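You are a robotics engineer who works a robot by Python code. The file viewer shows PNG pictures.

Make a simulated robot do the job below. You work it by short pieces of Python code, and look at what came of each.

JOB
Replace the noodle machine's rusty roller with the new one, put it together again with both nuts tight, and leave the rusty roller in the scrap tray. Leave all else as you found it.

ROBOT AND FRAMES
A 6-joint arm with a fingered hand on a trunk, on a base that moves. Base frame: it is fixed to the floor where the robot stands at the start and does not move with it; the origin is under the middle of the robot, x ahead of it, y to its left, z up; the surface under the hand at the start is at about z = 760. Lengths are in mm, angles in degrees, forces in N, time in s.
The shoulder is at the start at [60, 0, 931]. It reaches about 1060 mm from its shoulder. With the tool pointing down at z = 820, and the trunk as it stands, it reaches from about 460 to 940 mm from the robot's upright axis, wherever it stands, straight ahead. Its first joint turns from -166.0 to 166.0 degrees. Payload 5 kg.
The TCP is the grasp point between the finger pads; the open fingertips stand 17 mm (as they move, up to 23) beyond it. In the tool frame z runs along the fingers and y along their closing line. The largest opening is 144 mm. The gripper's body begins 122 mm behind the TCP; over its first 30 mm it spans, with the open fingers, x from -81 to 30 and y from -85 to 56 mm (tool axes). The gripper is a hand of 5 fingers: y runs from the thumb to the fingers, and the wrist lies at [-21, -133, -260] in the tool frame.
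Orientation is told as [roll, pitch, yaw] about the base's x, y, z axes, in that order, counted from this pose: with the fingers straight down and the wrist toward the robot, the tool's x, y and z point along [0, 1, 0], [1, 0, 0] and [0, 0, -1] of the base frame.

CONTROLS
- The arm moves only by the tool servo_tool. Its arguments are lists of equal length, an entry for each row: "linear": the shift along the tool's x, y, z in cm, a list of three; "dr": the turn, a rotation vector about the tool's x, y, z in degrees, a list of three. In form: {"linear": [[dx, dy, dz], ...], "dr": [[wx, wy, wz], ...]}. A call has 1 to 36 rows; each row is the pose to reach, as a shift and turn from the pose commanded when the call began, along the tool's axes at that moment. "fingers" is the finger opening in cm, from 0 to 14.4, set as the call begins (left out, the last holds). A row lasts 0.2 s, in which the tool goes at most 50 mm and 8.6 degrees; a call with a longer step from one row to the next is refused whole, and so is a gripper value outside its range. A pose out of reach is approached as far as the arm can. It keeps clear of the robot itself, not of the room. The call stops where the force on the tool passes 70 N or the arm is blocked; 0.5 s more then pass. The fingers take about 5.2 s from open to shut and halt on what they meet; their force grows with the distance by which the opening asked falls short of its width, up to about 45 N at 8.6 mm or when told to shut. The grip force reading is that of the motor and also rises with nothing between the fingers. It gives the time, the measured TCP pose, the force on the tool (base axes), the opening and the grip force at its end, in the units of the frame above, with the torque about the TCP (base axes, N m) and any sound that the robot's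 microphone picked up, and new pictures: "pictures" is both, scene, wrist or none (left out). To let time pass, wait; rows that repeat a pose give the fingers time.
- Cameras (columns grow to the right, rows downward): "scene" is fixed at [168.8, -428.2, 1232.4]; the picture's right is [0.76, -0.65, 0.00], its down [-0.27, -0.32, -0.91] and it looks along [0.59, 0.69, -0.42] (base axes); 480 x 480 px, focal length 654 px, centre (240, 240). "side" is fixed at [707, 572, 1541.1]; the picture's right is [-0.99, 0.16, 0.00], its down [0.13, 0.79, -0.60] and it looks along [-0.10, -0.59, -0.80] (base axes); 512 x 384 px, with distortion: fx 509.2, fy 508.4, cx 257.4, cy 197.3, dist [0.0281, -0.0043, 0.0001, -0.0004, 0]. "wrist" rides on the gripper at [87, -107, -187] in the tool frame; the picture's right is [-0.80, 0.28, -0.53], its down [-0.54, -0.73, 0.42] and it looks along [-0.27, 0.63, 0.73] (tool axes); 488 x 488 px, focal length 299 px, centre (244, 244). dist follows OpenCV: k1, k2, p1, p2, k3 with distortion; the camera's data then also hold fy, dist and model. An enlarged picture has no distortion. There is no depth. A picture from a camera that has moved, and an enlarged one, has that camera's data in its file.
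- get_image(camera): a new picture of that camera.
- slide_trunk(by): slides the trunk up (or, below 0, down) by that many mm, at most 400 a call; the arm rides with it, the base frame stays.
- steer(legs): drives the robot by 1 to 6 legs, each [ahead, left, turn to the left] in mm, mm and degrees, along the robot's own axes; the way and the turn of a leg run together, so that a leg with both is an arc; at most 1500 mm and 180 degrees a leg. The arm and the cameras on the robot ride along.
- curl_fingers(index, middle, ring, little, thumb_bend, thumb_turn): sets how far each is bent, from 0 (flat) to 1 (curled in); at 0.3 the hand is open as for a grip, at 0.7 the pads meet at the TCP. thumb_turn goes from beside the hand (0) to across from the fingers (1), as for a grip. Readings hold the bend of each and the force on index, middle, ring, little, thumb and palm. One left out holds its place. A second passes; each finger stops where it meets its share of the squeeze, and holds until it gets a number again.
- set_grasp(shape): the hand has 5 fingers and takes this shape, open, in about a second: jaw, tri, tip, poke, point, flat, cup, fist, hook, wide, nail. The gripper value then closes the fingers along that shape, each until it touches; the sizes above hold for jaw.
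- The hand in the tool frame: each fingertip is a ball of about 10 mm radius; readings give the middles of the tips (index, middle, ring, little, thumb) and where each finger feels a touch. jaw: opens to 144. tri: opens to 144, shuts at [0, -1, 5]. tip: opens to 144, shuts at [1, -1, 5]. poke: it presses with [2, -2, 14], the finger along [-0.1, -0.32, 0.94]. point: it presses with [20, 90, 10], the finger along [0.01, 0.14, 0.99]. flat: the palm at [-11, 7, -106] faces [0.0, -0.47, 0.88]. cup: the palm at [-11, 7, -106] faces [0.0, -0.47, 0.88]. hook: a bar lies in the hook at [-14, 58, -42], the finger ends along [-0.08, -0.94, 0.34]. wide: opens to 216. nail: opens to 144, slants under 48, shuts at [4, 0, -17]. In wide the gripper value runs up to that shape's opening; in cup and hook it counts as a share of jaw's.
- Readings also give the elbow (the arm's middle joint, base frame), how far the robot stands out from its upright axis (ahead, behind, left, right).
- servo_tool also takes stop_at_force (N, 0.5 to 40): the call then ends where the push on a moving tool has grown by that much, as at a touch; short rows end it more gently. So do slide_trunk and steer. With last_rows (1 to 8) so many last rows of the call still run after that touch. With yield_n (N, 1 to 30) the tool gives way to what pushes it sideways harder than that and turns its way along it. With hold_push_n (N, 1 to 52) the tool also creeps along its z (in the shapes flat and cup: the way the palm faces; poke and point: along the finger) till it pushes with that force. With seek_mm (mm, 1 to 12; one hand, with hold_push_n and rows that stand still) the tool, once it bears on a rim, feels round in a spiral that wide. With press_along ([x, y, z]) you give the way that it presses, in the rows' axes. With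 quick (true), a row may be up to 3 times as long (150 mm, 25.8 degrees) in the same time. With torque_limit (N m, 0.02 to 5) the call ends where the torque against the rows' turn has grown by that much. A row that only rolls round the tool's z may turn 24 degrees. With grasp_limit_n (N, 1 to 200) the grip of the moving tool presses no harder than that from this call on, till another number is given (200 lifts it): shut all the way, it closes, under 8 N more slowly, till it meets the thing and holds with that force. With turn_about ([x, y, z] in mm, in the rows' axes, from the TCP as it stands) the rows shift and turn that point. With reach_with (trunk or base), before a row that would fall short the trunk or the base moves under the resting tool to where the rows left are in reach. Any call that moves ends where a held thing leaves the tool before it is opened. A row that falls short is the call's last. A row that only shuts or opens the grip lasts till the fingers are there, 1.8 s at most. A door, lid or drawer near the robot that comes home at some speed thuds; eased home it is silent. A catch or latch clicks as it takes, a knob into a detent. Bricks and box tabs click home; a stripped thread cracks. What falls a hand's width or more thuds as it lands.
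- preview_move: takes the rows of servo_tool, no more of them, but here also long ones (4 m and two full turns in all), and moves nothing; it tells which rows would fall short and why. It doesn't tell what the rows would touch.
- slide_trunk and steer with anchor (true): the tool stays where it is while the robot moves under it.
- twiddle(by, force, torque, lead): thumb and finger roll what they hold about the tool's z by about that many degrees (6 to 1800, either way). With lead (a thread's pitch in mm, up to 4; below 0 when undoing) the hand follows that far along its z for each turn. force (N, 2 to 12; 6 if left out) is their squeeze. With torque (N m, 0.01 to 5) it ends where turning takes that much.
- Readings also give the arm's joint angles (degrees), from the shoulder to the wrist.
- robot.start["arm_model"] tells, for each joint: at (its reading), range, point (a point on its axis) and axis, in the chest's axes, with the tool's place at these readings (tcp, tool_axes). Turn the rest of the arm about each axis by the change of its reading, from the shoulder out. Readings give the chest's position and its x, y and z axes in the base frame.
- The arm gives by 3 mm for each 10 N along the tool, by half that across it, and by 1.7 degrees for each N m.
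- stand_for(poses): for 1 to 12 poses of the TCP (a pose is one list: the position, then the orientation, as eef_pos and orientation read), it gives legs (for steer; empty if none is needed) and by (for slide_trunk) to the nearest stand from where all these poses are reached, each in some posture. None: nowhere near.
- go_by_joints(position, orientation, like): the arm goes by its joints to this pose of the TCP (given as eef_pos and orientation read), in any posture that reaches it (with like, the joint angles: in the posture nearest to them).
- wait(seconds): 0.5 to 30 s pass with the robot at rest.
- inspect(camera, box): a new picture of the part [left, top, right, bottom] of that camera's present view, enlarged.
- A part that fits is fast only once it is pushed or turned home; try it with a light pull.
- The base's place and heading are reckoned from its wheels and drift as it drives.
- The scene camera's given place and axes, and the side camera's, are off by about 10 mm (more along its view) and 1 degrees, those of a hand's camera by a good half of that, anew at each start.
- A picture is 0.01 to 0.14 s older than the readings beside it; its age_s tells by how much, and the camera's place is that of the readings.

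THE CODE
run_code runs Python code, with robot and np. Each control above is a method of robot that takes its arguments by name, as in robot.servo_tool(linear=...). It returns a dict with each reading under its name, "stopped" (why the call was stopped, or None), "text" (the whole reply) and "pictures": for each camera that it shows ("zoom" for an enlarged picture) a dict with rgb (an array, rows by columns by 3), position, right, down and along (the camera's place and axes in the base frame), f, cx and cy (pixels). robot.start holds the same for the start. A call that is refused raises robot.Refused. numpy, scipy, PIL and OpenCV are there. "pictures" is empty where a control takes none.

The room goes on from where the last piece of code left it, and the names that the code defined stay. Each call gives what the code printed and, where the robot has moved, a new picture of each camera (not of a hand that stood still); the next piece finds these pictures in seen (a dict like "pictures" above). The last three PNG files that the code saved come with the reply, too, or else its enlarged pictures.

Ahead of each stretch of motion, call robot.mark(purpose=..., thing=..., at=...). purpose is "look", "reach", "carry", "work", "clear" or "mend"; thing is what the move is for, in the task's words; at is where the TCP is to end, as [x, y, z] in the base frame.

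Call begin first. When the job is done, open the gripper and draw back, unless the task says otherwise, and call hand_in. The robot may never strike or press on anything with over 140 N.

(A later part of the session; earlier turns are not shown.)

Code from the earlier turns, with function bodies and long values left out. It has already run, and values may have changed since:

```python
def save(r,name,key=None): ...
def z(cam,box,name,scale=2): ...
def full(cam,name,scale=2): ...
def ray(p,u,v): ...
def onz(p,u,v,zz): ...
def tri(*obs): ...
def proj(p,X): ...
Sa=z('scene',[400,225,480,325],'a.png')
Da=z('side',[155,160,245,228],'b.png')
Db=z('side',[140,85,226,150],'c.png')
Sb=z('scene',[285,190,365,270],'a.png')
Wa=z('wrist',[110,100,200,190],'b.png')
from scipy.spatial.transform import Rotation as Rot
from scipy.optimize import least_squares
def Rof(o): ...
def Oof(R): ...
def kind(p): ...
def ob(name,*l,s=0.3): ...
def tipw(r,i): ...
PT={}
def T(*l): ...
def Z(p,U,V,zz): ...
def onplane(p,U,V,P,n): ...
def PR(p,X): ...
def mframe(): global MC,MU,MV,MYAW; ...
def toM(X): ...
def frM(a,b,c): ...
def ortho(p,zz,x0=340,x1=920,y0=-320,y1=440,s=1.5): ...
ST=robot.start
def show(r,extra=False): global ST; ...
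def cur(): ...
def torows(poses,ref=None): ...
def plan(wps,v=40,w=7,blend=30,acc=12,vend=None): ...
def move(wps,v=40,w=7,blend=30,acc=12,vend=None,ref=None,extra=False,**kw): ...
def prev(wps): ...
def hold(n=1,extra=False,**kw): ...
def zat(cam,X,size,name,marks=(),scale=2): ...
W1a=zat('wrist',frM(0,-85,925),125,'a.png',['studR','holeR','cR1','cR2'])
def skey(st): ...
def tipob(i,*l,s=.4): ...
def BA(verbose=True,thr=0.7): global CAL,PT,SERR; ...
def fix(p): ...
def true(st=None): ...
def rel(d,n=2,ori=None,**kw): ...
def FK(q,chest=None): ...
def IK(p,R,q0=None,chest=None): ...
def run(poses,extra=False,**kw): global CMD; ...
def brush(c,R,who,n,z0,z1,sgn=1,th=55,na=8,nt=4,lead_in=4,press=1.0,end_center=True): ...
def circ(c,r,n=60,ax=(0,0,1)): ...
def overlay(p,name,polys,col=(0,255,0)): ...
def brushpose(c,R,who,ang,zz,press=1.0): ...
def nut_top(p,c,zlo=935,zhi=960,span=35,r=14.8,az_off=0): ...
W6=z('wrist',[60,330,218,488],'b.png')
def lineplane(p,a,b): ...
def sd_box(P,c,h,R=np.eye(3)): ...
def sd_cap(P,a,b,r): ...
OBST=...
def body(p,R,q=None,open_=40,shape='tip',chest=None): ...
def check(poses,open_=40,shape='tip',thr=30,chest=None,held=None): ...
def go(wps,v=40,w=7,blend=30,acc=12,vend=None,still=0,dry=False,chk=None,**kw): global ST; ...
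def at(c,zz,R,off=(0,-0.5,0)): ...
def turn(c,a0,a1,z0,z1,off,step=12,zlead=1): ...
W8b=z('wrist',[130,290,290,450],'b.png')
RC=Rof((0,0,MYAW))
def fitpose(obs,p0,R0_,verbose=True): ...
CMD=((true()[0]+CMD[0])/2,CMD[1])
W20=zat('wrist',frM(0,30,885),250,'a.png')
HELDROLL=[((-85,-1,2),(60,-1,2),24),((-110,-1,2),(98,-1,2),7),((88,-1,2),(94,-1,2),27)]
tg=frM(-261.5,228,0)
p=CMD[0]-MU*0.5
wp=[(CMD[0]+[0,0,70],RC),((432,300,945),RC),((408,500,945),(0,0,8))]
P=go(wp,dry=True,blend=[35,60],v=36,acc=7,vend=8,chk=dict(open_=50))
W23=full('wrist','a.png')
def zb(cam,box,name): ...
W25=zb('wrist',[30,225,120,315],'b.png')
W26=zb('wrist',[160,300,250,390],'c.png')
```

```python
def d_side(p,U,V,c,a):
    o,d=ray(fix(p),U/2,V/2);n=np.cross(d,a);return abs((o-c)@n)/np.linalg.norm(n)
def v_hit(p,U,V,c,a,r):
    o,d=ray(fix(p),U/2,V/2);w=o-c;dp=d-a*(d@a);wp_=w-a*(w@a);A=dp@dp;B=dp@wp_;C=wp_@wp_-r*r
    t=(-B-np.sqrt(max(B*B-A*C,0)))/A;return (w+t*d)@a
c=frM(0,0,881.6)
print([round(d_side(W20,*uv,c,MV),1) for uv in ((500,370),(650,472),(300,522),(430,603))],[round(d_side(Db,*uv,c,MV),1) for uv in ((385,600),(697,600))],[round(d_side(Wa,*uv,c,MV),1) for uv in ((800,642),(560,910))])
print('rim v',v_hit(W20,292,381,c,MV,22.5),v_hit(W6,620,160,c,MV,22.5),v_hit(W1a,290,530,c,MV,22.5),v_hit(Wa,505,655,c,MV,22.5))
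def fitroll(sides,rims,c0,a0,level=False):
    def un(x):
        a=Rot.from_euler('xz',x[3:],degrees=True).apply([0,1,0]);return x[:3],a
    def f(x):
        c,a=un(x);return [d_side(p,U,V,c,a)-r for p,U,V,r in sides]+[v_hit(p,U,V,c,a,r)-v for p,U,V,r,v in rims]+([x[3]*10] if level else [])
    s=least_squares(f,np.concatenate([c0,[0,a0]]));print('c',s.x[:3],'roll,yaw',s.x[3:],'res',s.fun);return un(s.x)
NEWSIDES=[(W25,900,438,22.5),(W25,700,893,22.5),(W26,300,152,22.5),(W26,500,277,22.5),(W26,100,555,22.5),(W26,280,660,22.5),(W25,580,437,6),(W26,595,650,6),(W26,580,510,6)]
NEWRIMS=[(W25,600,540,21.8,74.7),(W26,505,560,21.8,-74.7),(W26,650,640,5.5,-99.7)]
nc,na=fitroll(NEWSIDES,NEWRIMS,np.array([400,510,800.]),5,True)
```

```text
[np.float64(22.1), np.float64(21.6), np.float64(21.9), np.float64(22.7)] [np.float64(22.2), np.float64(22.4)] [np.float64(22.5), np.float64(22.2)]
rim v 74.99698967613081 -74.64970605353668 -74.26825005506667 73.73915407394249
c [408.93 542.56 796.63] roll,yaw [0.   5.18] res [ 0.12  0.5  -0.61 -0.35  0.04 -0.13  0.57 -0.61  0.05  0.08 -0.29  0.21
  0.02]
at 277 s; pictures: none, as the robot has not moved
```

```python
W27=zb('wrist',[160,0,290,130],'a.png');S27=z('scene',[70,0,170,100],'b.png');W28=zb('wrist',[0,280,130,410],'c.png')
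```

```text
at 277 s; pictures: a.png, b.png, c.png
```

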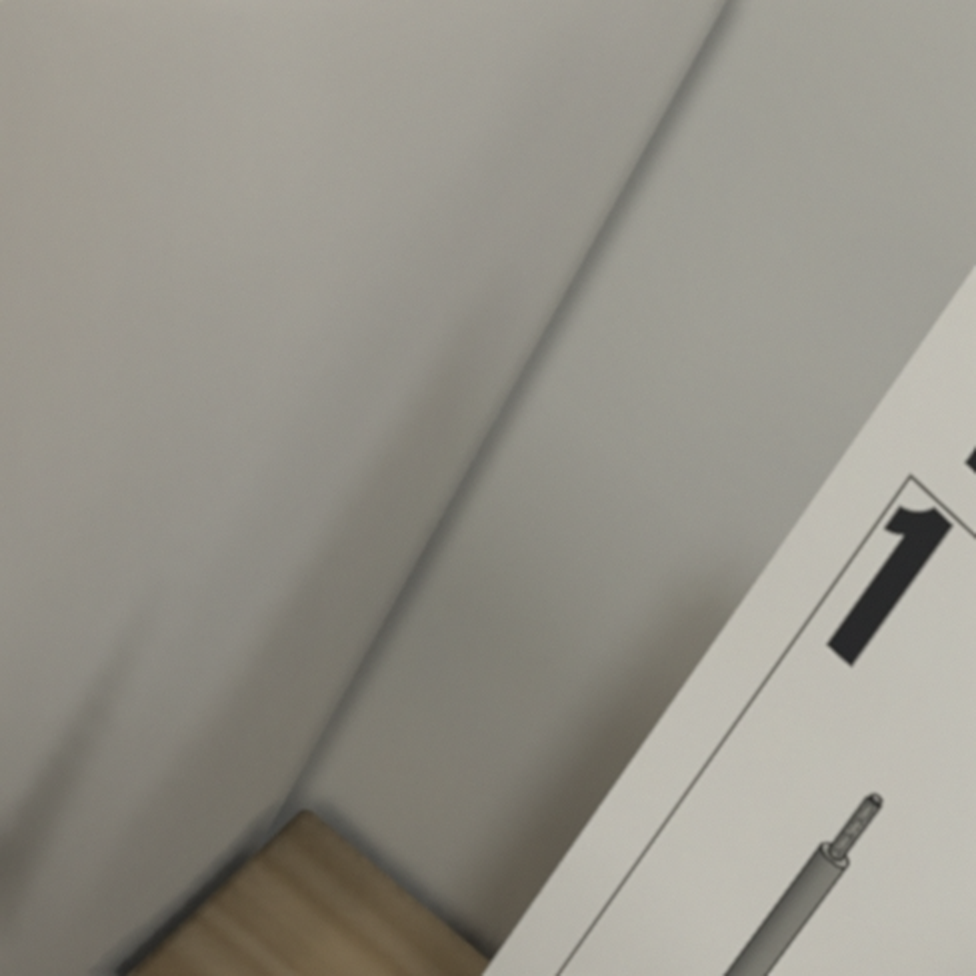

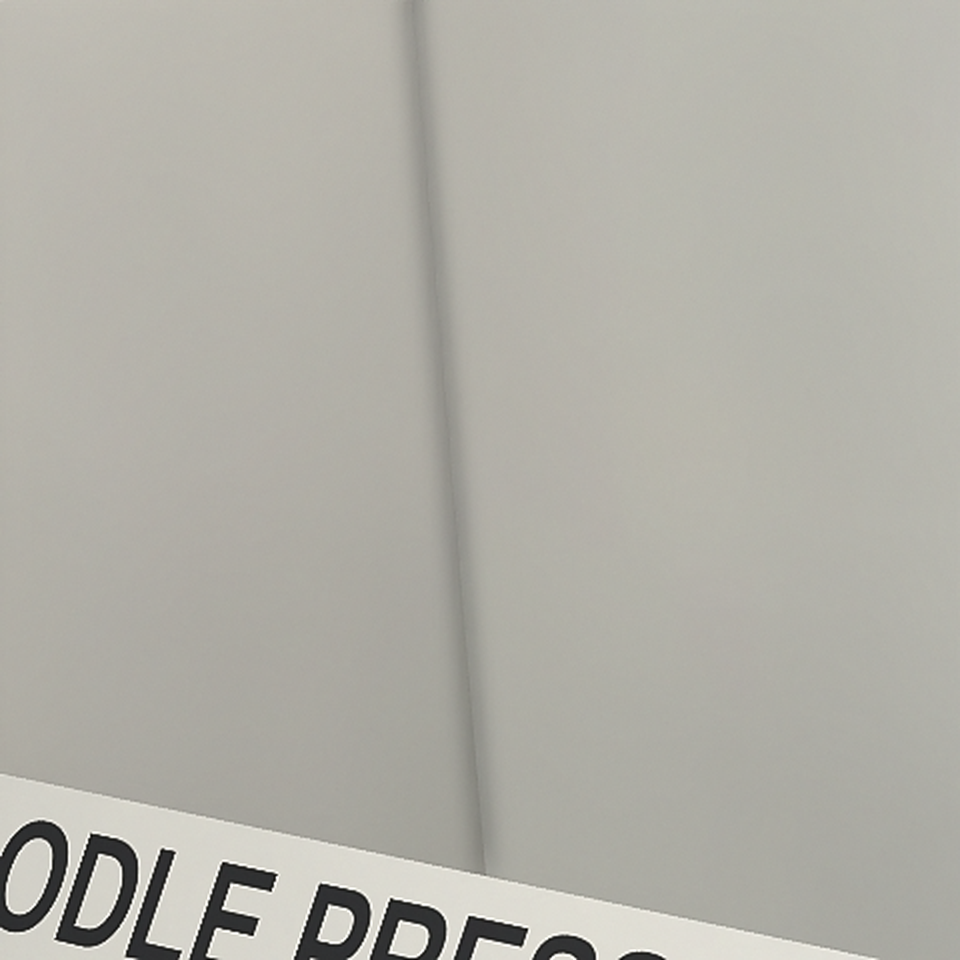

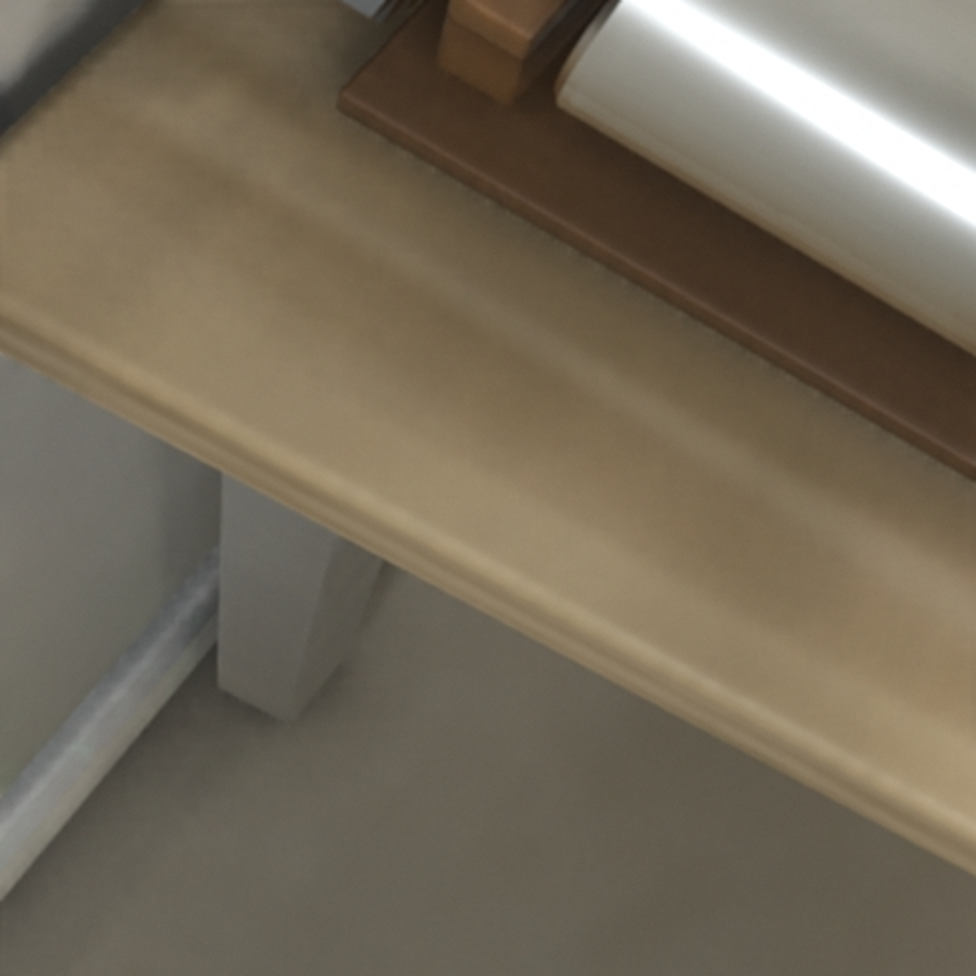

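```python
cw=onplane(S27,452,480,*lineplane(W27,(732,0),(305,780)));print('corner',cw,toM(cw),'table corner',toM(Z(W27,306,810,760)),'skirting',toM(Z(W28,100,782,0)))
print('roller',toM(nc))
OBST['sidewall']=lambda P:toM(cw)[1]-(P-MC)@MV
for lean in (0,3,5):
    R=Rof((lean,0,5.2));tg=nc+na*11+R@np.array([0,1,-2]);check([(tg,R)],58,thr=60)
```

```text
corner [ 824.91  713.75 1039.63] [ 163.38  704.44 1039.63] table corner [149.3  696.62 760.  ] skirting [-346.8   690.65    0.  ]
roller [-266.11  570.72  796.63]
ikerr 0.0 minJ3 95 q [-67.  26.  95. -60.  58.  73.] {'sign': (49, 'index', 0), 'sidewall': (8, 'cam', 0)}
ikerr 0.0 minJ3 97 q [-66.  24.  97. -59.  54.  77.] {'sign': (49, 'index', 0), 'sidewall': (19, 'cam', 0)}
ikerr 0.0 minJ3 99 q [-66.  23.  99. -59.  51.  79.] {'sign': (49, 'index', 0), 'sidewall': (26, 'cam', 0)}
at 277 s; pictures: none, as the robot has not moved
```

```python
RN=Rof((2.5,0,5.1));tg=nc+na*12+RN@np.array([0,1,-2.3])
CMD=((CMD[0]+cur()[0])/2,CMD[1])
robot.mark(purpose='reach',thing='new roller',at=tg.tolist())
go([(tg+[0,0,70],RN),(tg+[0,0,12],RN)],v=25,acc=8,vend=4,blend=40,fingers=6.2,extra=True)
W29=zb('wrist',[95,180,305,390],'a.png');W30=zb('wrist',[100,190,210,300],'b.png')
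```

```text
t 279.7 stop None pos [408.8, 555.3, 812.7] ori [2.6, 0.2, 5.2] F [-0.6, -0.1, -0.3] M [0.01, 0.01, -0.03] w 59.3 g 0.1 ff [0.1, 0.1, 0.0, 0.1, 0.1, 0.0]
   joints allow a turn about the tool's z of : [90.0, -40.0]
  tips [[12.0, 41.2, 6.1], [-11.8, 41.2, 6.3], [-35.0, -9.9, -77.4], [-51.9, -12.0, -86.9], [0.1, -41.8, 4.1]] J [-66.5, 23.4, 0.0, 95.8, -58.1, 55.9, 73.4] chest [0.2, 2.5, 930.3] [-0.2, -2.6, 0.1]
   meas-cmd [-0.1  0.8  1.8]
at 280 s; pictures: scene, wrist, side, a.png, b.png
```

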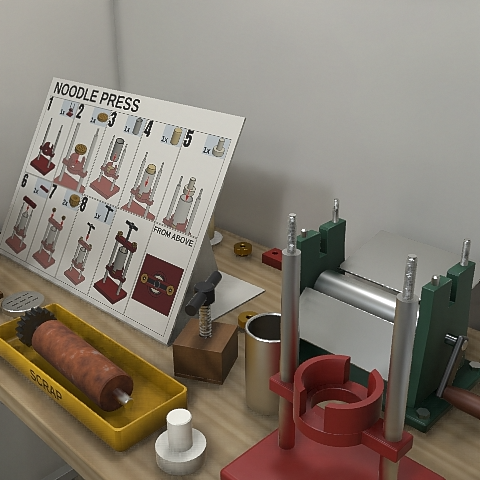

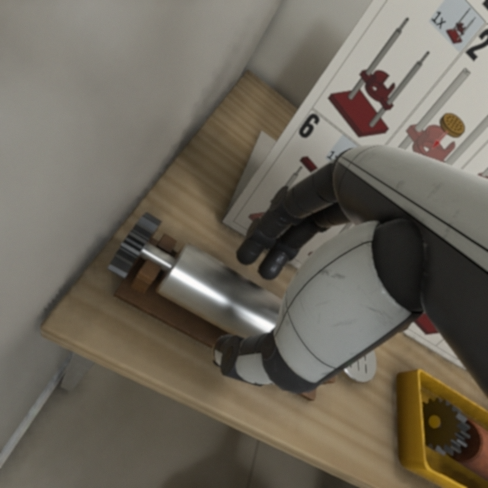

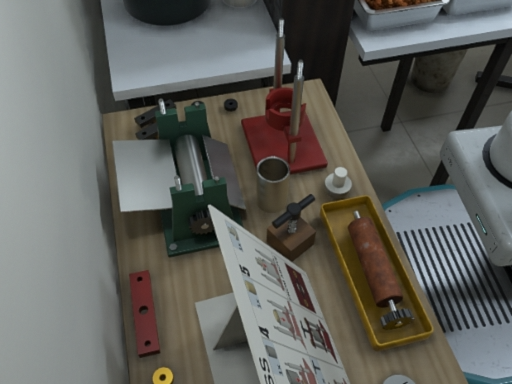

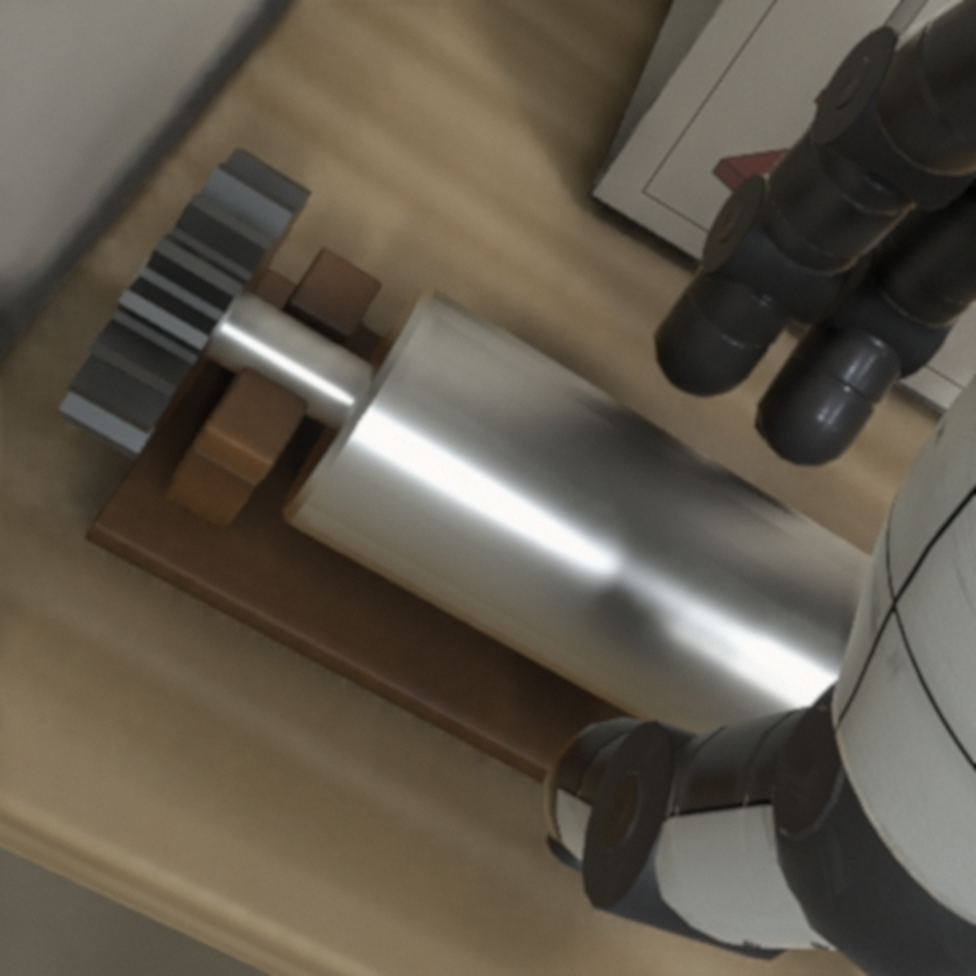

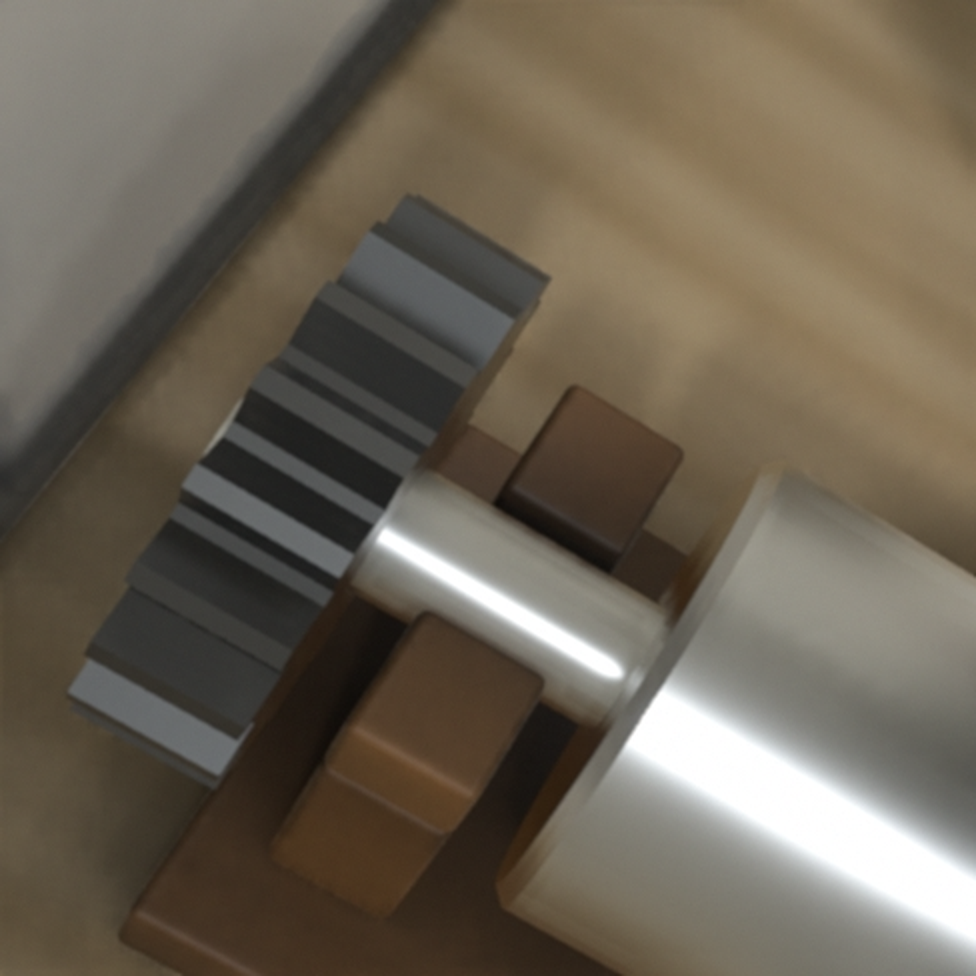

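```python
RR=22.25
S2_=[(W29,500,327,RR),(W29,800,515,RR),(W29,400,584,RR),(W29,600,696,RR),(W30,900,533,RR),(W30,570,946,RR),(W30,470,490,6),(W30,640,592,6),(W30,385,607,6),(W30,565,714,6)]
R2_=[(W30,680,632,21.3,75),(W30,590,760,21.3,75)]
nc,na=fitroll([(p,U,V,RR if r>10 else r) for p,U,V,r in NEWSIDES]+S2_,NEWRIMS+R2_,nc,5,True)
fitroll(S2_,R2_,nc,5,True)
def phase_plane(p,uvs,c,a,v):
    u=np.cross(a,[0,0,1]);u/=np.linalg.norm(u);w=np.cross(u,a);o=[]
    for uv in uvs:
        X=onplane(p,*uv,c+a*v,a)-c;o.append((np.degrees(np.arctan2(X@u,X@w)),np.hypot(X@u,X@w)))
    return np.array(o)
def phase_cyl(p,uvs,c,a,r):
    u=np.cross(a,[0,0,1]);u/=np.linalg.norm(u);w=np.cross(u,a);o=[]
    for U,V in uvs:
        oo,d=ray(fix(p),U/2,V/2);w_=oo-c;dp=d-a*(d@a);wp_=w_-a*(w_@a);A=dp@dp;B=dp@wp_;C=wp_@wp_-r*r
        X=w_+d*(-B-np.sqrt(max(B*B-A*C,0)))/A;o.append((np.degrees(np.arctan2(X@u,X@w)),X@a))
    return np.array(o)
print('rusty',phase_plane(Da,[(416,652),(378,627),(361,597),(364,560),(388,519),(431,485),(488,460),(551,446),(612,447),(664,461),(698,486)],frM(-.2,0,881.6),MV,111.6).T)
print('new',phase_cyl(W30,[(330,291),(262,375),(192,482),(132,578),(90,655)],nc,na,25.3).T,phase_cyl(W30,[(472,378),(411,462),(346,563),(287,663),(250,730)],nc,na,25.3).T)
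Dg=zat('side',PT['axleD'],86,'a.png')
```

```text
c [409.02 542.37 796.56] roll,yaw [0.01 5.1 ] res [ 0.25  0.87 -0.35 -0.05  0.28  0.08  0.41 -0.7   0.13  0.09 -0.44 -0.09
  0.05 -0.18  0.1   0.2   0.12 -0.29 -0.07  0.27 -0.13  0.39 -0.56  0.03
  0.07]
c [409.02 541.99 795.95] roll,yaw [0.   4.73] res [ 0.14 -0.06 -0.05 -0.14 -0.13  0.22  0.02  0.03 -0.06  0.06 -0.26  0.26
  0.  ]
rusty [[131.9  111.1   92.57  72.74  51.31  31.54  11.84  -7.86 -27.67 -47.91
  -67.65]
 [ 25.38  25.19  25.12  24.94  25.22  25.33  25.27  25.37  25.1   24.95
   24.72]]
new [[  2.26 -17.52 -38.66 -58.65 -78.72]
 [110.4  110.76 110.63 110.66 110.65]] [[  2.04 -17.33 -37.48 -58.17 -75.29]
 [ 98.2   98.43  98.34  98.07  97.83]]
at 280 s; pictures: a.png
```

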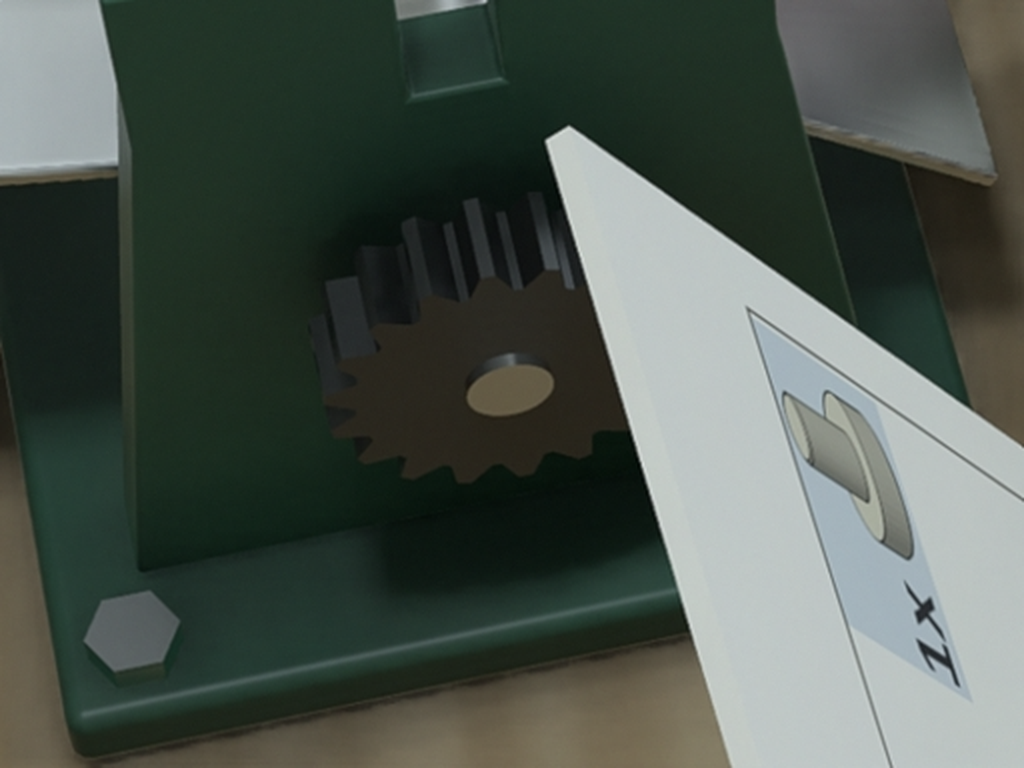

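```python
print('lower',phase_plane(Dg,[(549,270),(492,278),(430,297),(378,325),(342,364),(327,401),(336,436),(366,463),(412,478),(466,482),(523,475)],frM(-.3,0,835.7),MV,111.6).T)
nc=np.array([409.0,542.1,796.2])
RG=Rof((2.5,9.5,5.0));tg=nc+na*12+RG@np.array([0,1.2,-2.0])
check([(tg,RG)],58,thr=60)
CMD=(cur()[0]-[0,.2,.4],CMD[1])
go([(tg,RG)],v=6,w=3,acc=4,fingers=5.6,extra=True)
r=run([CMD],fingers=0,grasp_limit_n=40,extra=True)
W31=zb('wrist',[95,180,305,390],'a.png')
```

```text
lower [[ -17.57    0.81   21.55   41.61   63.75   83.97  104.74  124.99  144.21
   162.73 -179.18]
 [  24.41   24.07   24.2    24.56   24.44   24.89   25.2    25.57   25.68
    25.84   25.87]]
ikerr 0.0 minJ3 91 q [-63.  27.  91. -45.  58.  60.] {'sign': (38, 'index', 0), 'sidewall': (16, 'cam', 0)}
t 281.0 stop None pos [411.9, 553.6, 797.4] ori [2.4, 9.5, 4.9] F [0.4, 0.2, -1.6] M [0.04, -0.01, -0.02] w 55.6 g 0.0 ff [0.0, 0.0, 0.0, 0.0, 0.0, 0.0]
   joints allow a turn about the tool's z of : [70.0, -40.0]
  tips [[12.0, 37.7, 5.6], [-12.0, 37.7, 5.9], [-35.0, -9.9, -77.4], [-52.0, -11.6, -87.5], [0.0, -39.5, 3.4]] J [-62.6, 26.5, 0.0, 90.7, -44.7, 57.7, 60.1] chest [0.4, 2.6, 930.3] [-0.2, -2.6, 0.1]
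   meas-cmd [ 2.5 -0.5 -0.6]
t 282.5 stop None pos [411.9, 553.7, 797.2] ori [2.4, 9.4, 4.9] F [-1.4, -0.1, 0.6] M [-0.02, 0.01, 0.02] w 35.0 g 39.7 ff [20.2, 17.8, 0.0, 0.0, 38.0, 0.0]
   mean force : [0.23, 0.15, 0.14]
   touch : [[13.3, 20.7, 6.0], [-12.6, 21.4, 5.5], None, None, [0.3, -23.3, 2.8]]
   joints allow a turn about the tool's z of : [70.0, -40.0]
  tips [[12.7, 27.3, 6.3], [-12.6, 28.0, 5.2], [-35.0, -10.2, -85.5], [-50.8, -9.9, -94.3], [-0.3, -31.3, 3.7]] J [-62.6, 26.6, 0.0, 90.7, -44.9, 57.6, 60.3] chest [0.3, 2.5, 930.3] [-0.2, -2.6, 0.1]
   meas-cmd [ 2.5 -0.4 -0.8]
at 283 s; pictures: scene, wrist, side, a.png
```

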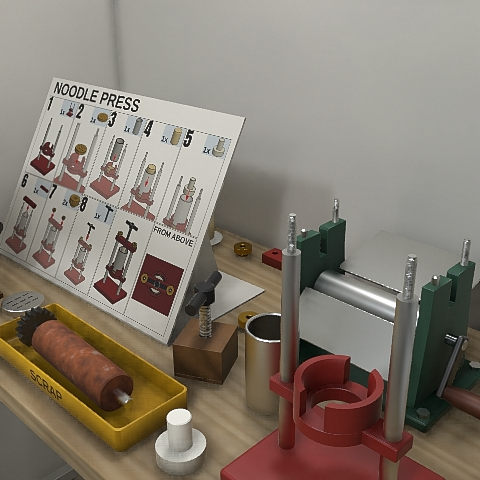

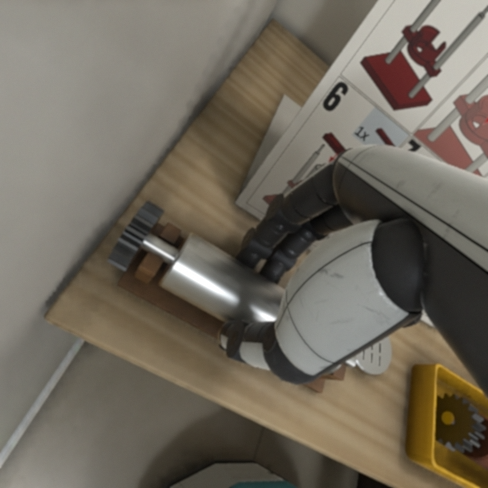

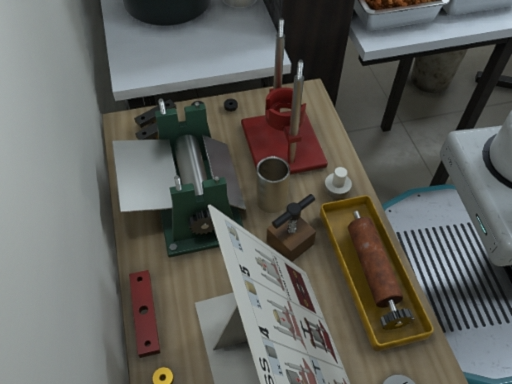

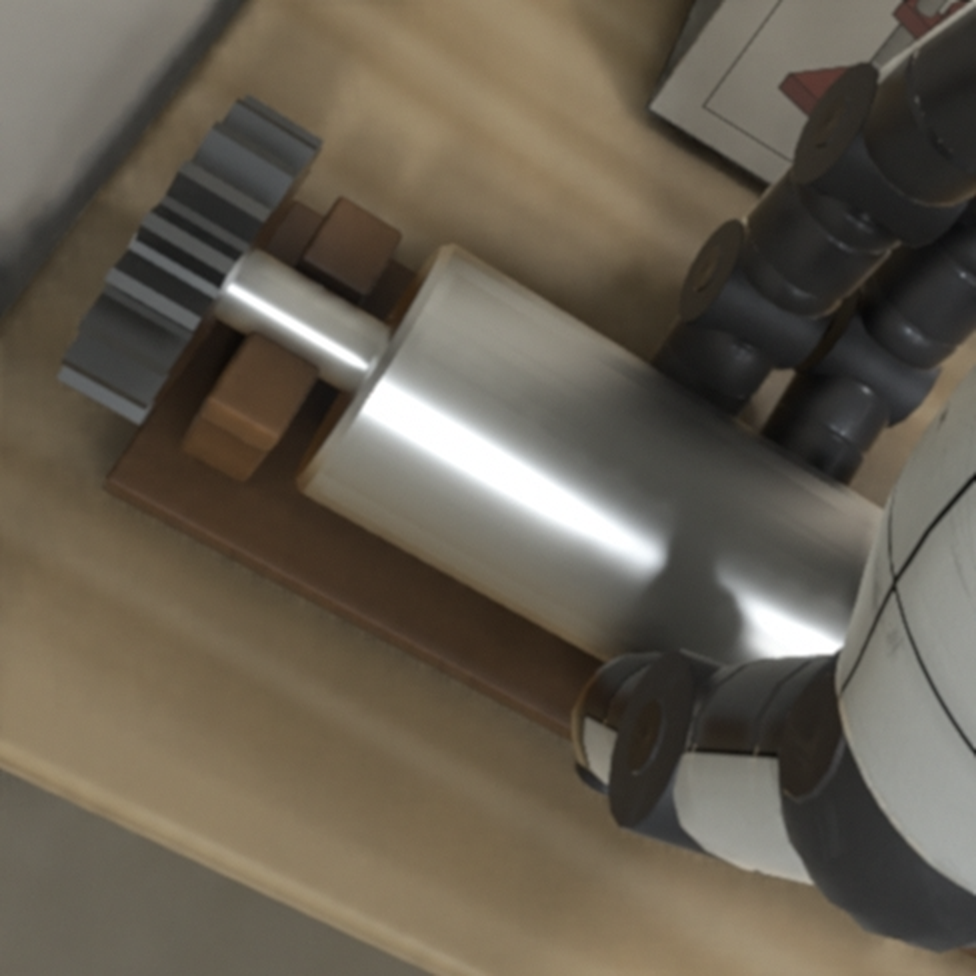

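```python
robot.mark(purpose='carry',thing='new roller',at=frM(0,12,884).tolist())
CMD=(CMD[0]+[1,-.2,-.3],CMD[1])
r=go([(CMD[0]+[0,0,28],None)],v=5,acc=3,stop_at_force=25,extra=True)
W32=zb('wrist',[95,180,305,390],'a.png')
RI=Rof((2.5,-4,MYAW));tgI=frM(1,12,0)
wp=[((415,535,880),RG),((450,300,960),(2.5,5,5)),((540,150,985),(2.5,2,5)),((630,68,995),(2.5,-1,5)),(tgI+[0,0,997],RI),(tgI+[0,0,932],RI)]
go(wp,dry=True,blend=[40,60,40,40,30],v=32,acc=7,vend=4,chk=dict(open_=40,held=HELDROLL,thr=45));
```

```text
t 284.3 stop None pos [411.2, 554.4, 824.8] ori [2.4, 9.4, 4.9] F [-0.2, 0.9, -7.8] M [0.01, -0.02, 0.01] w 34.5 g 40.1 ff [20.2, 17.6, 0.1, 0.1, 36.2, 0.1]
   touch : [[12.1, 21.4, 6.4], [-12.9, 21.4, 4.8], None, None, [0.5, -22.8, 3.5]]
   joints allow a turn about the tool's z of : [70.0, -160.0]
  tips [[11.8, 27.4, 6.3], [-12.6, 28.0, 5.2], [-34.7, -6.4, -93.8], [-53.5, -7.9, -99.9], [-0.3, -31.3, 3.7]] J [-62.6, 24.9, 0.0, 89.0, -44.6, 61.1, 57.1] chest [0.5, 2.8, 930.2] [-0.2, -2.6, 0.1]
   meas-cmd [ 0.8  0.5 -0.9]
30 rows ikerr 0.0 minJ3 89 q [  4.  13.  95.   5.  38. -28.] {'sidewall': (3, 'held', 0), 'sign': (37, 'held', 21), 'cheekR': (-20, 'held', 29), 'cheekL': (-15, 'held', 29), 'studR': (4, 'held', 27), 'studL': (3, 'held', 29), 'feed': (37, 'held', 29)}
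at 284 s; pictures: scene, wrist, side, a.png
```

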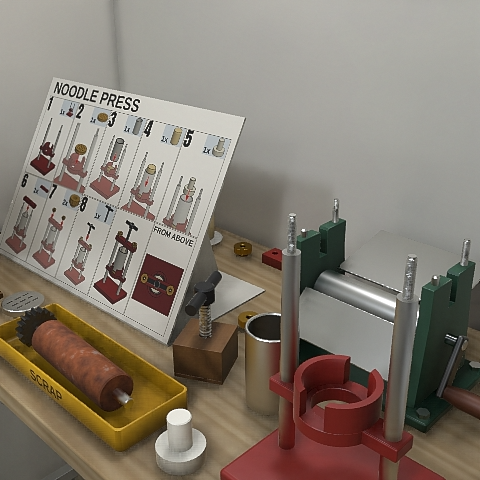

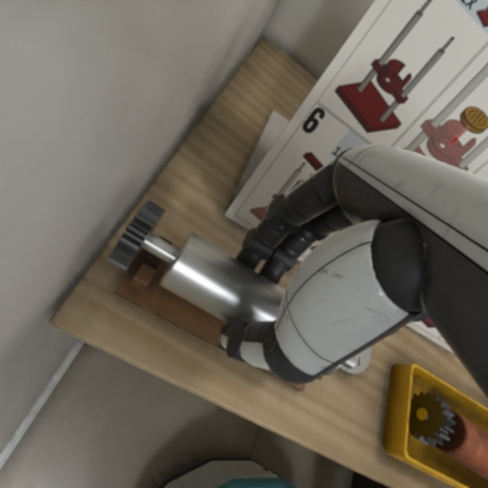

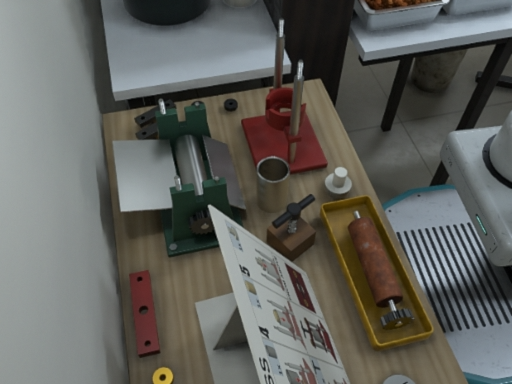

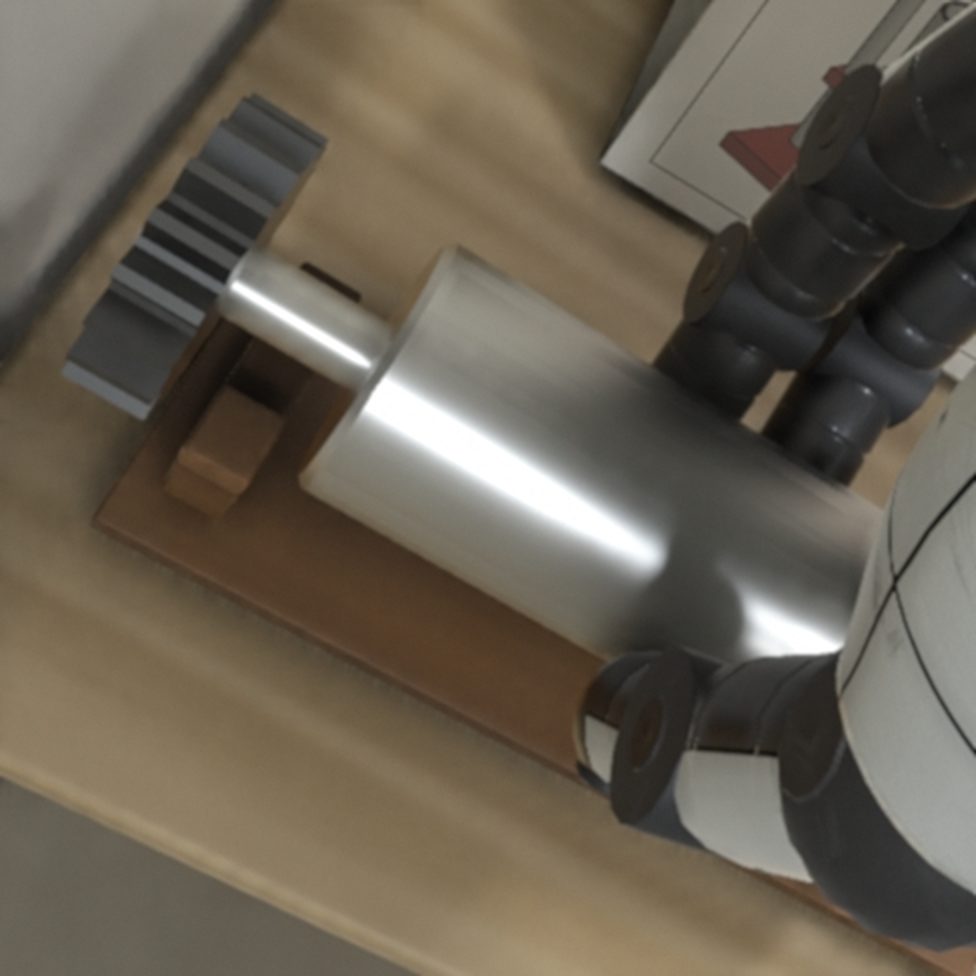

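```python
wp[-1]=(tgI+[0,0,939],RI)
go(wp,blend=[40,60,40,40,30],v=32,acc=7,vend=4,extra=True)
W33=zat('wrist',frM(0,50,930),220,'a.png',['studL','pinL']);D33=zat('side',frM(0,95,915),100,'b.png');S33=zat('scene',frM(0,-80,925),90,'c.png')
```

```text
t 291.2 stop None pos [723.7, 7.3, 936.1] ori [2.7, -3.9, 4.7] F [0.5, 0.5, -8.0] M [0.05, 0.0, -0.03] w 34.0 g 39.6 ff [19.4, 17.6, 0.0, 0.0, 37.4, 0.0]
   touch : [[12.2, 21.2, 6.1], [-12.6, 21.6, 4.6], None, None, [-1.1, -23.6, 2.6]]
   joints allow a turn about the tool's z of : [120.0, -100.0]
  tips [[11.8, 27.4, 6.3], [-12.6, 28.0, 5.2], [-34.7, -6.4, -93.8], [-53.5, -7.9, -99.9], [-0.9, -31.1, 3.6]] J [4.2, 12.0, 0.0, 94.8, 4.4, 39.0, -27.5] chest [1.9, 0.0, 929.6] [-0.2, -2.6, 0.1]
   meas-cmd [-0.7 -2.4 -2.9]
a.png studL [400.3 233.7]
a.png pinL [202.7 550. ]
at 291 s; pictures: scene, wrist, side, a.png, b.png, c.png
```

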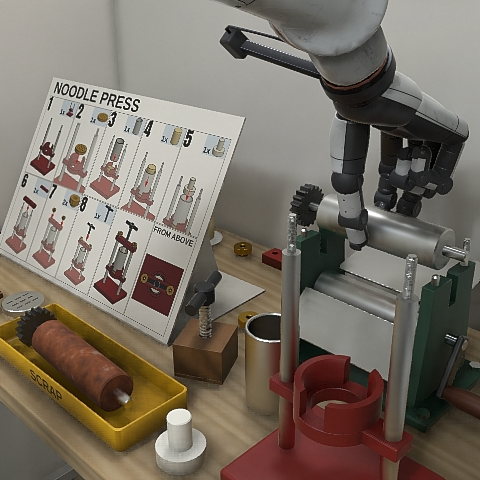

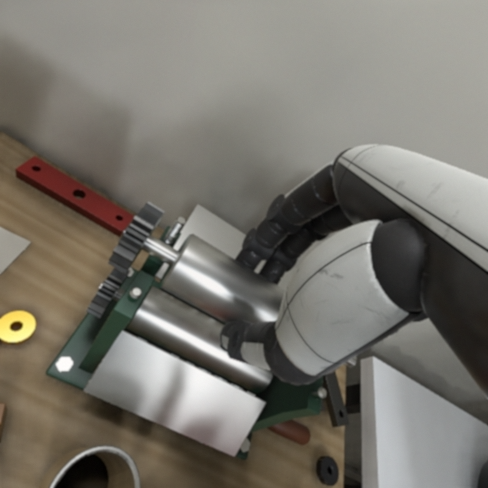

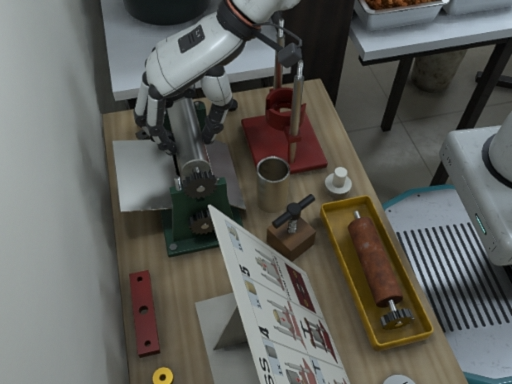

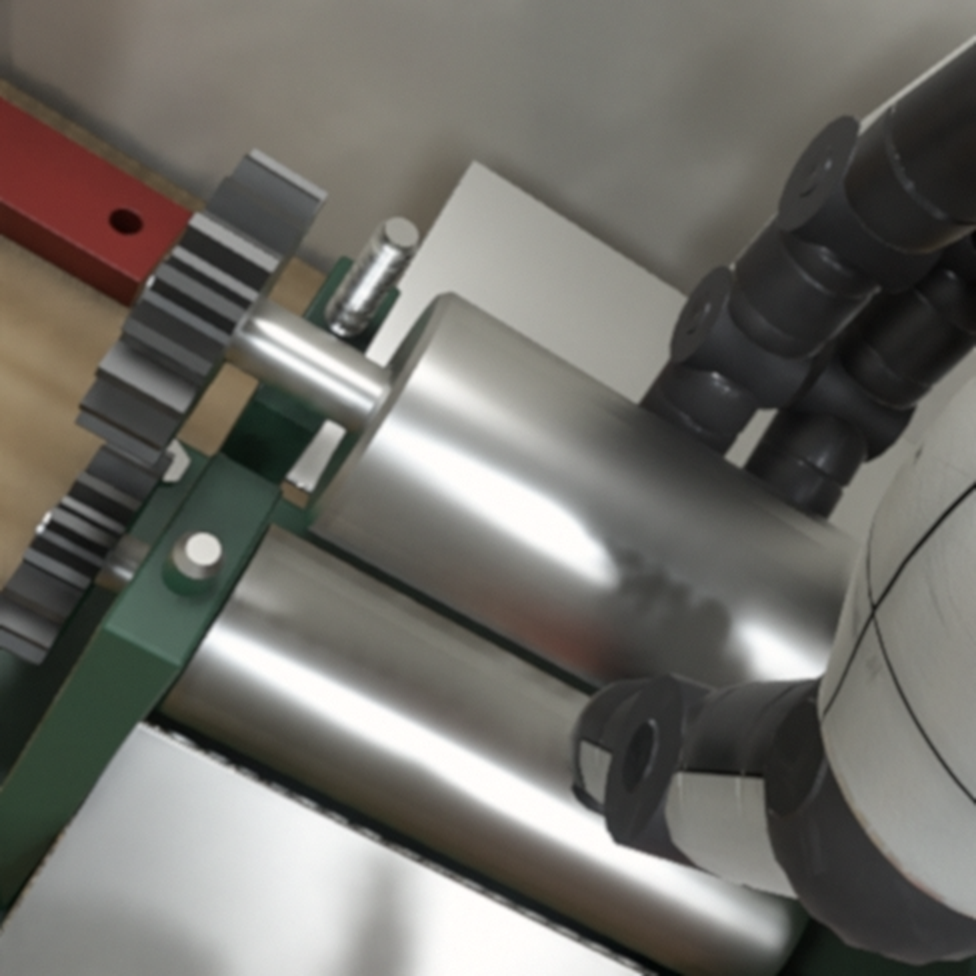

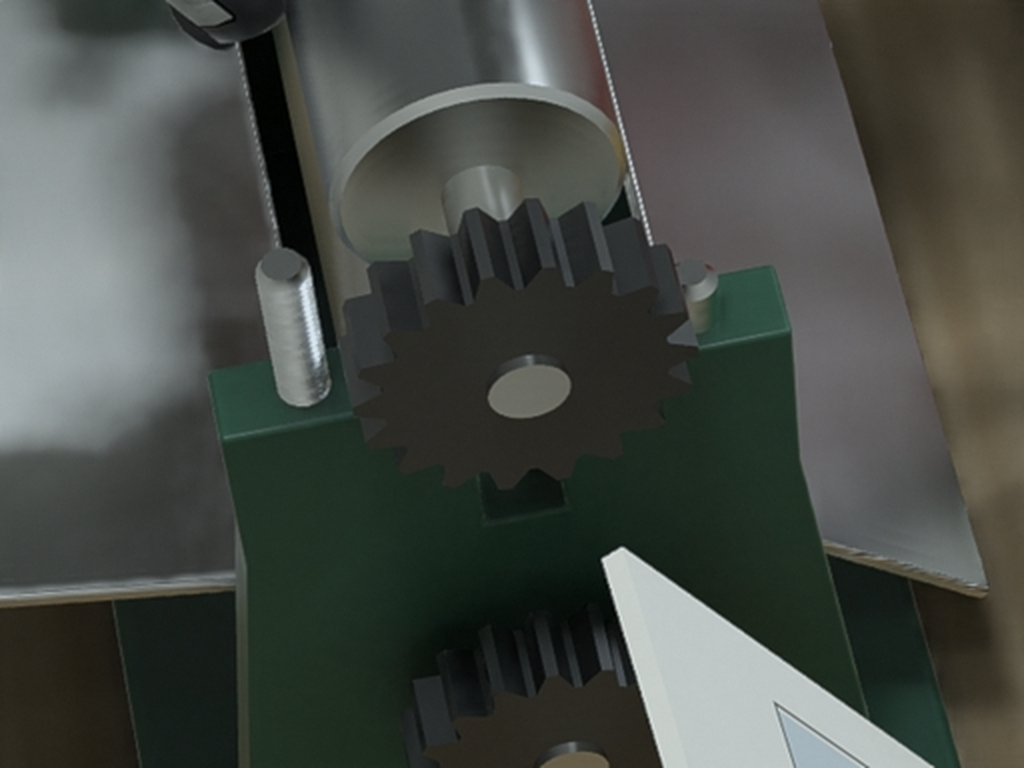

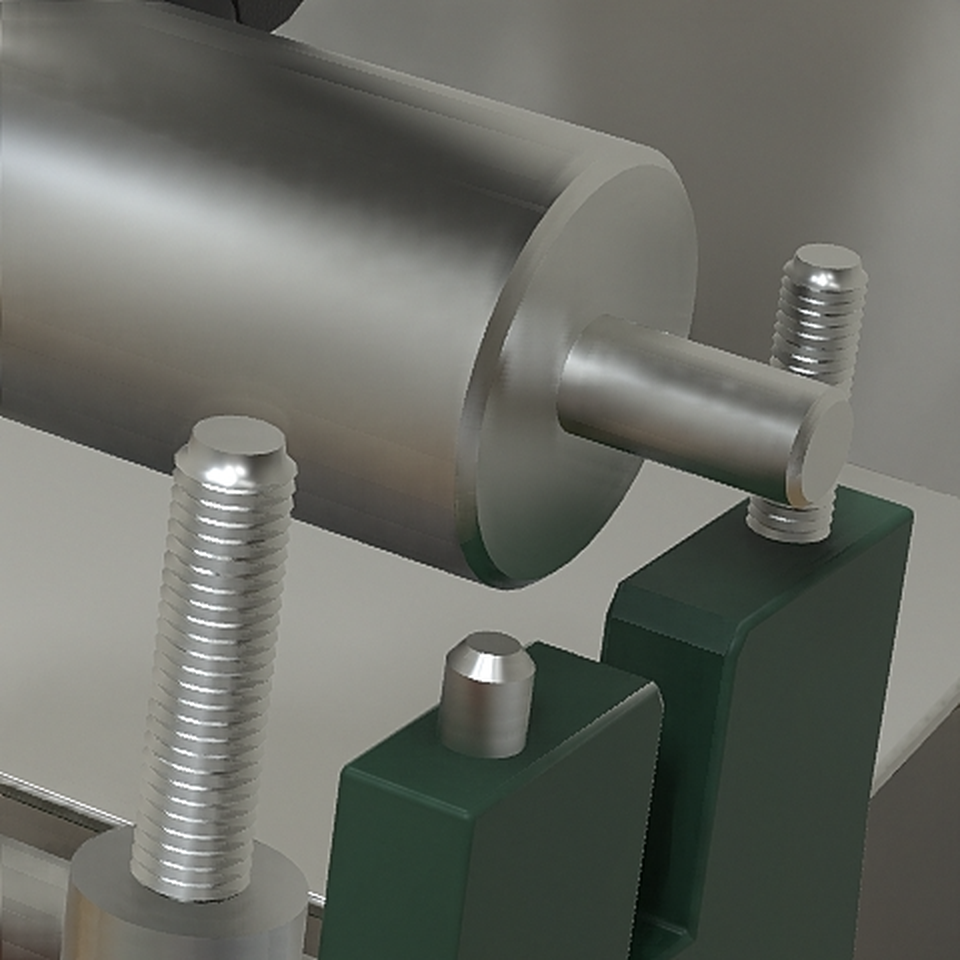

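```python
ob('studL',(W33,401,235));ob('pinL',(W33,203,549));ob('bar1',(W33,126,221));BA(False);RM=np.array([MU,MV,[0,0,1]]).T
def fitroll2(sides,rims,ends,c0,a0):
    def un(x): return x[:3],Rot.from_euler('xz',x[3:],degrees=True).apply([0,1,0])
    def f(x):
        c,a=un(x);e=[]
        for p,U,V,v in ends:
            o,d=ray(fix(p),U/2,V/2);e+=list(2*np.cross(c+a*v-o,d))
        return [d_side(p,U,V,c,a)-r for p,U,V,r in sides]+[v_hit(p,U,V,c,a,r)-v for p,U,V,r,v in rims]+e
    s=least_squares(f,np.concatenate([c0,[0,a0]]));c,a=un(s.x);print('c',toM(c),'roll,yaw',s.x[3:],MYAW,'L',toM(c+85*a),'R',toM(c-85*a),'\nres',s.fun);return c,a
c_old,a_old=fitroll2([(Db,385,600,RR),(Db,697,600,RR),(Wa,800,642,RR),(Wa,560,910,RR),(Sb,800,622,RR),(Sa,150,309,RR)],[],[(Da,542,568,113.5),(W8b,296,387,113.5),(Sa,762,743,-99.7)],frM(0,0,882),5)
c_new,a_new=fitroll2([(S33,450,87,RR),(S33,100,450,RR),(S33,400,553,RR),(W33,550,352,RR),(W33,420,594,RR),(W33,330,334,6),(W33,290,395,6)],[(W33,386,393,21.3,75)],[(D33,529,391,113.5),(S33,826,452,-99.7)],frM(0,0,934),5)
print(phase_plane(D33,[(490,279),(550,267),(607,271),(432,305),(388,338),(362,376),(357,413),(400,470),(450,486),(507,489),(564,479),(617,458),(661,427),(689,388)],c_new,a_new,110.8).T)
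print(toM(true()[0]),toM(CMD[0]))
```

```text
c [ -0.17   0.36 882.17] roll,yaw [0.   5.08] 5.0702436709583925 L [ -0.18  85.36 882.17] R [ -0.16 -84.64 882.17] 
res [ 0.11 -0.07 -0.01  0.15  0.01  0.06  0.07 -0.05  0.04 -0.21  0.02 -0.05
  0.07  0.04  0.14]
c [  0.06  -0.21 934.72] roll,yaw [0.53 5.78] 5.0702436709583925 L [ -0.99  84.78 935.5 ] R [  1.11 -85.2  933.94] 
res [ 0.22  0.17 -0.05  0.02  0.86  0.15 -0.49  0.41 -0.03 -0.01  0.01 -0.08
 -0.01 -0.17]
[[   7.67  -12.97  -33.52   30.01   51.14   71.73   91.33  128.53  149.35
   169.26 -171.91 -153.21 -134.   -113.6 ]
 [  23.78   24.23   24.28   23.52   23.89   24.34   24.72   25.54   25.76
    26.16   26.35   26.44   26.3    25.76]]
[ -0.07   9.82 936.17] [  0.98  12.02 939.  ]
at 291 s; pictures: none, as the robot has not moved
```

```python
CMD=true()
Rcor=Rot.from_rotvec(np.radians(-0.5*MU+np.array([0,0,-0.7]))).as_matrix()@CMD[1]
p=CMD[0]-0.2*MU+0.55*MV
r=go([(p-[0,0,3],Rcor),(p*[1,1,0]+[0,0,879.5],Rcor)],v=3.2,w=.6,acc=1.5,vend=1,blend=1,stop_at_force=9,extra=True)
W34=zat('wrist',frM(0,50,890),220,'a.png',['studL','pinL']);D34=zat('side',frM(0,105,870),90,'b.png');S34=z('scene',[400,225,480,325],'c.png')
```

```text
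t 296.2 stop stopped in row 21: the force on the tool changed by as much as was asked; the commanded pose now lies on the row's line, as far along as the tool got pos [725.0, 8.5, 883.3] ori [2.0, -3.9, 4.4] F [1.5, -0.1, -4.9] M [0.01, -0.02, -0.04] w 33.4 g 40.3 ff [20.7, 18.0, 0.1, 0.0, 37.4, 0.0]
   touch : [[12.7, 20.8, 6.1], [-11.7, 21.6, 4.7], None, None, [0.6, -22.5, 2.9]]
   joints allow a turn about the tool's z of : [0.0, -110.0]
   stopped in row 21 : the force on the tool changed by as much as was asked; the commanded pose now lies on the row's line, as far along as the tool got
  tips [[13.0, 27.5, 5.9], [-12.1, 28.9, 5.1], [-34.7, -6.4, -93.8], [-53.5, -7.9, -99.9], [-0.5, -30.9, 3.6]] J [3.8, 14.2, 0.0, 99.5, 7.9, 30.8, -27.0] chest [1.8, -0.1, 929.6] [-0.2, -2.6, 0.1]
a.png studL [500.5  68.7]
a.png pinL [280.7 430.2]
at 296 s; pictures: scene, wrist, side, a.png, b.png, c.png
```

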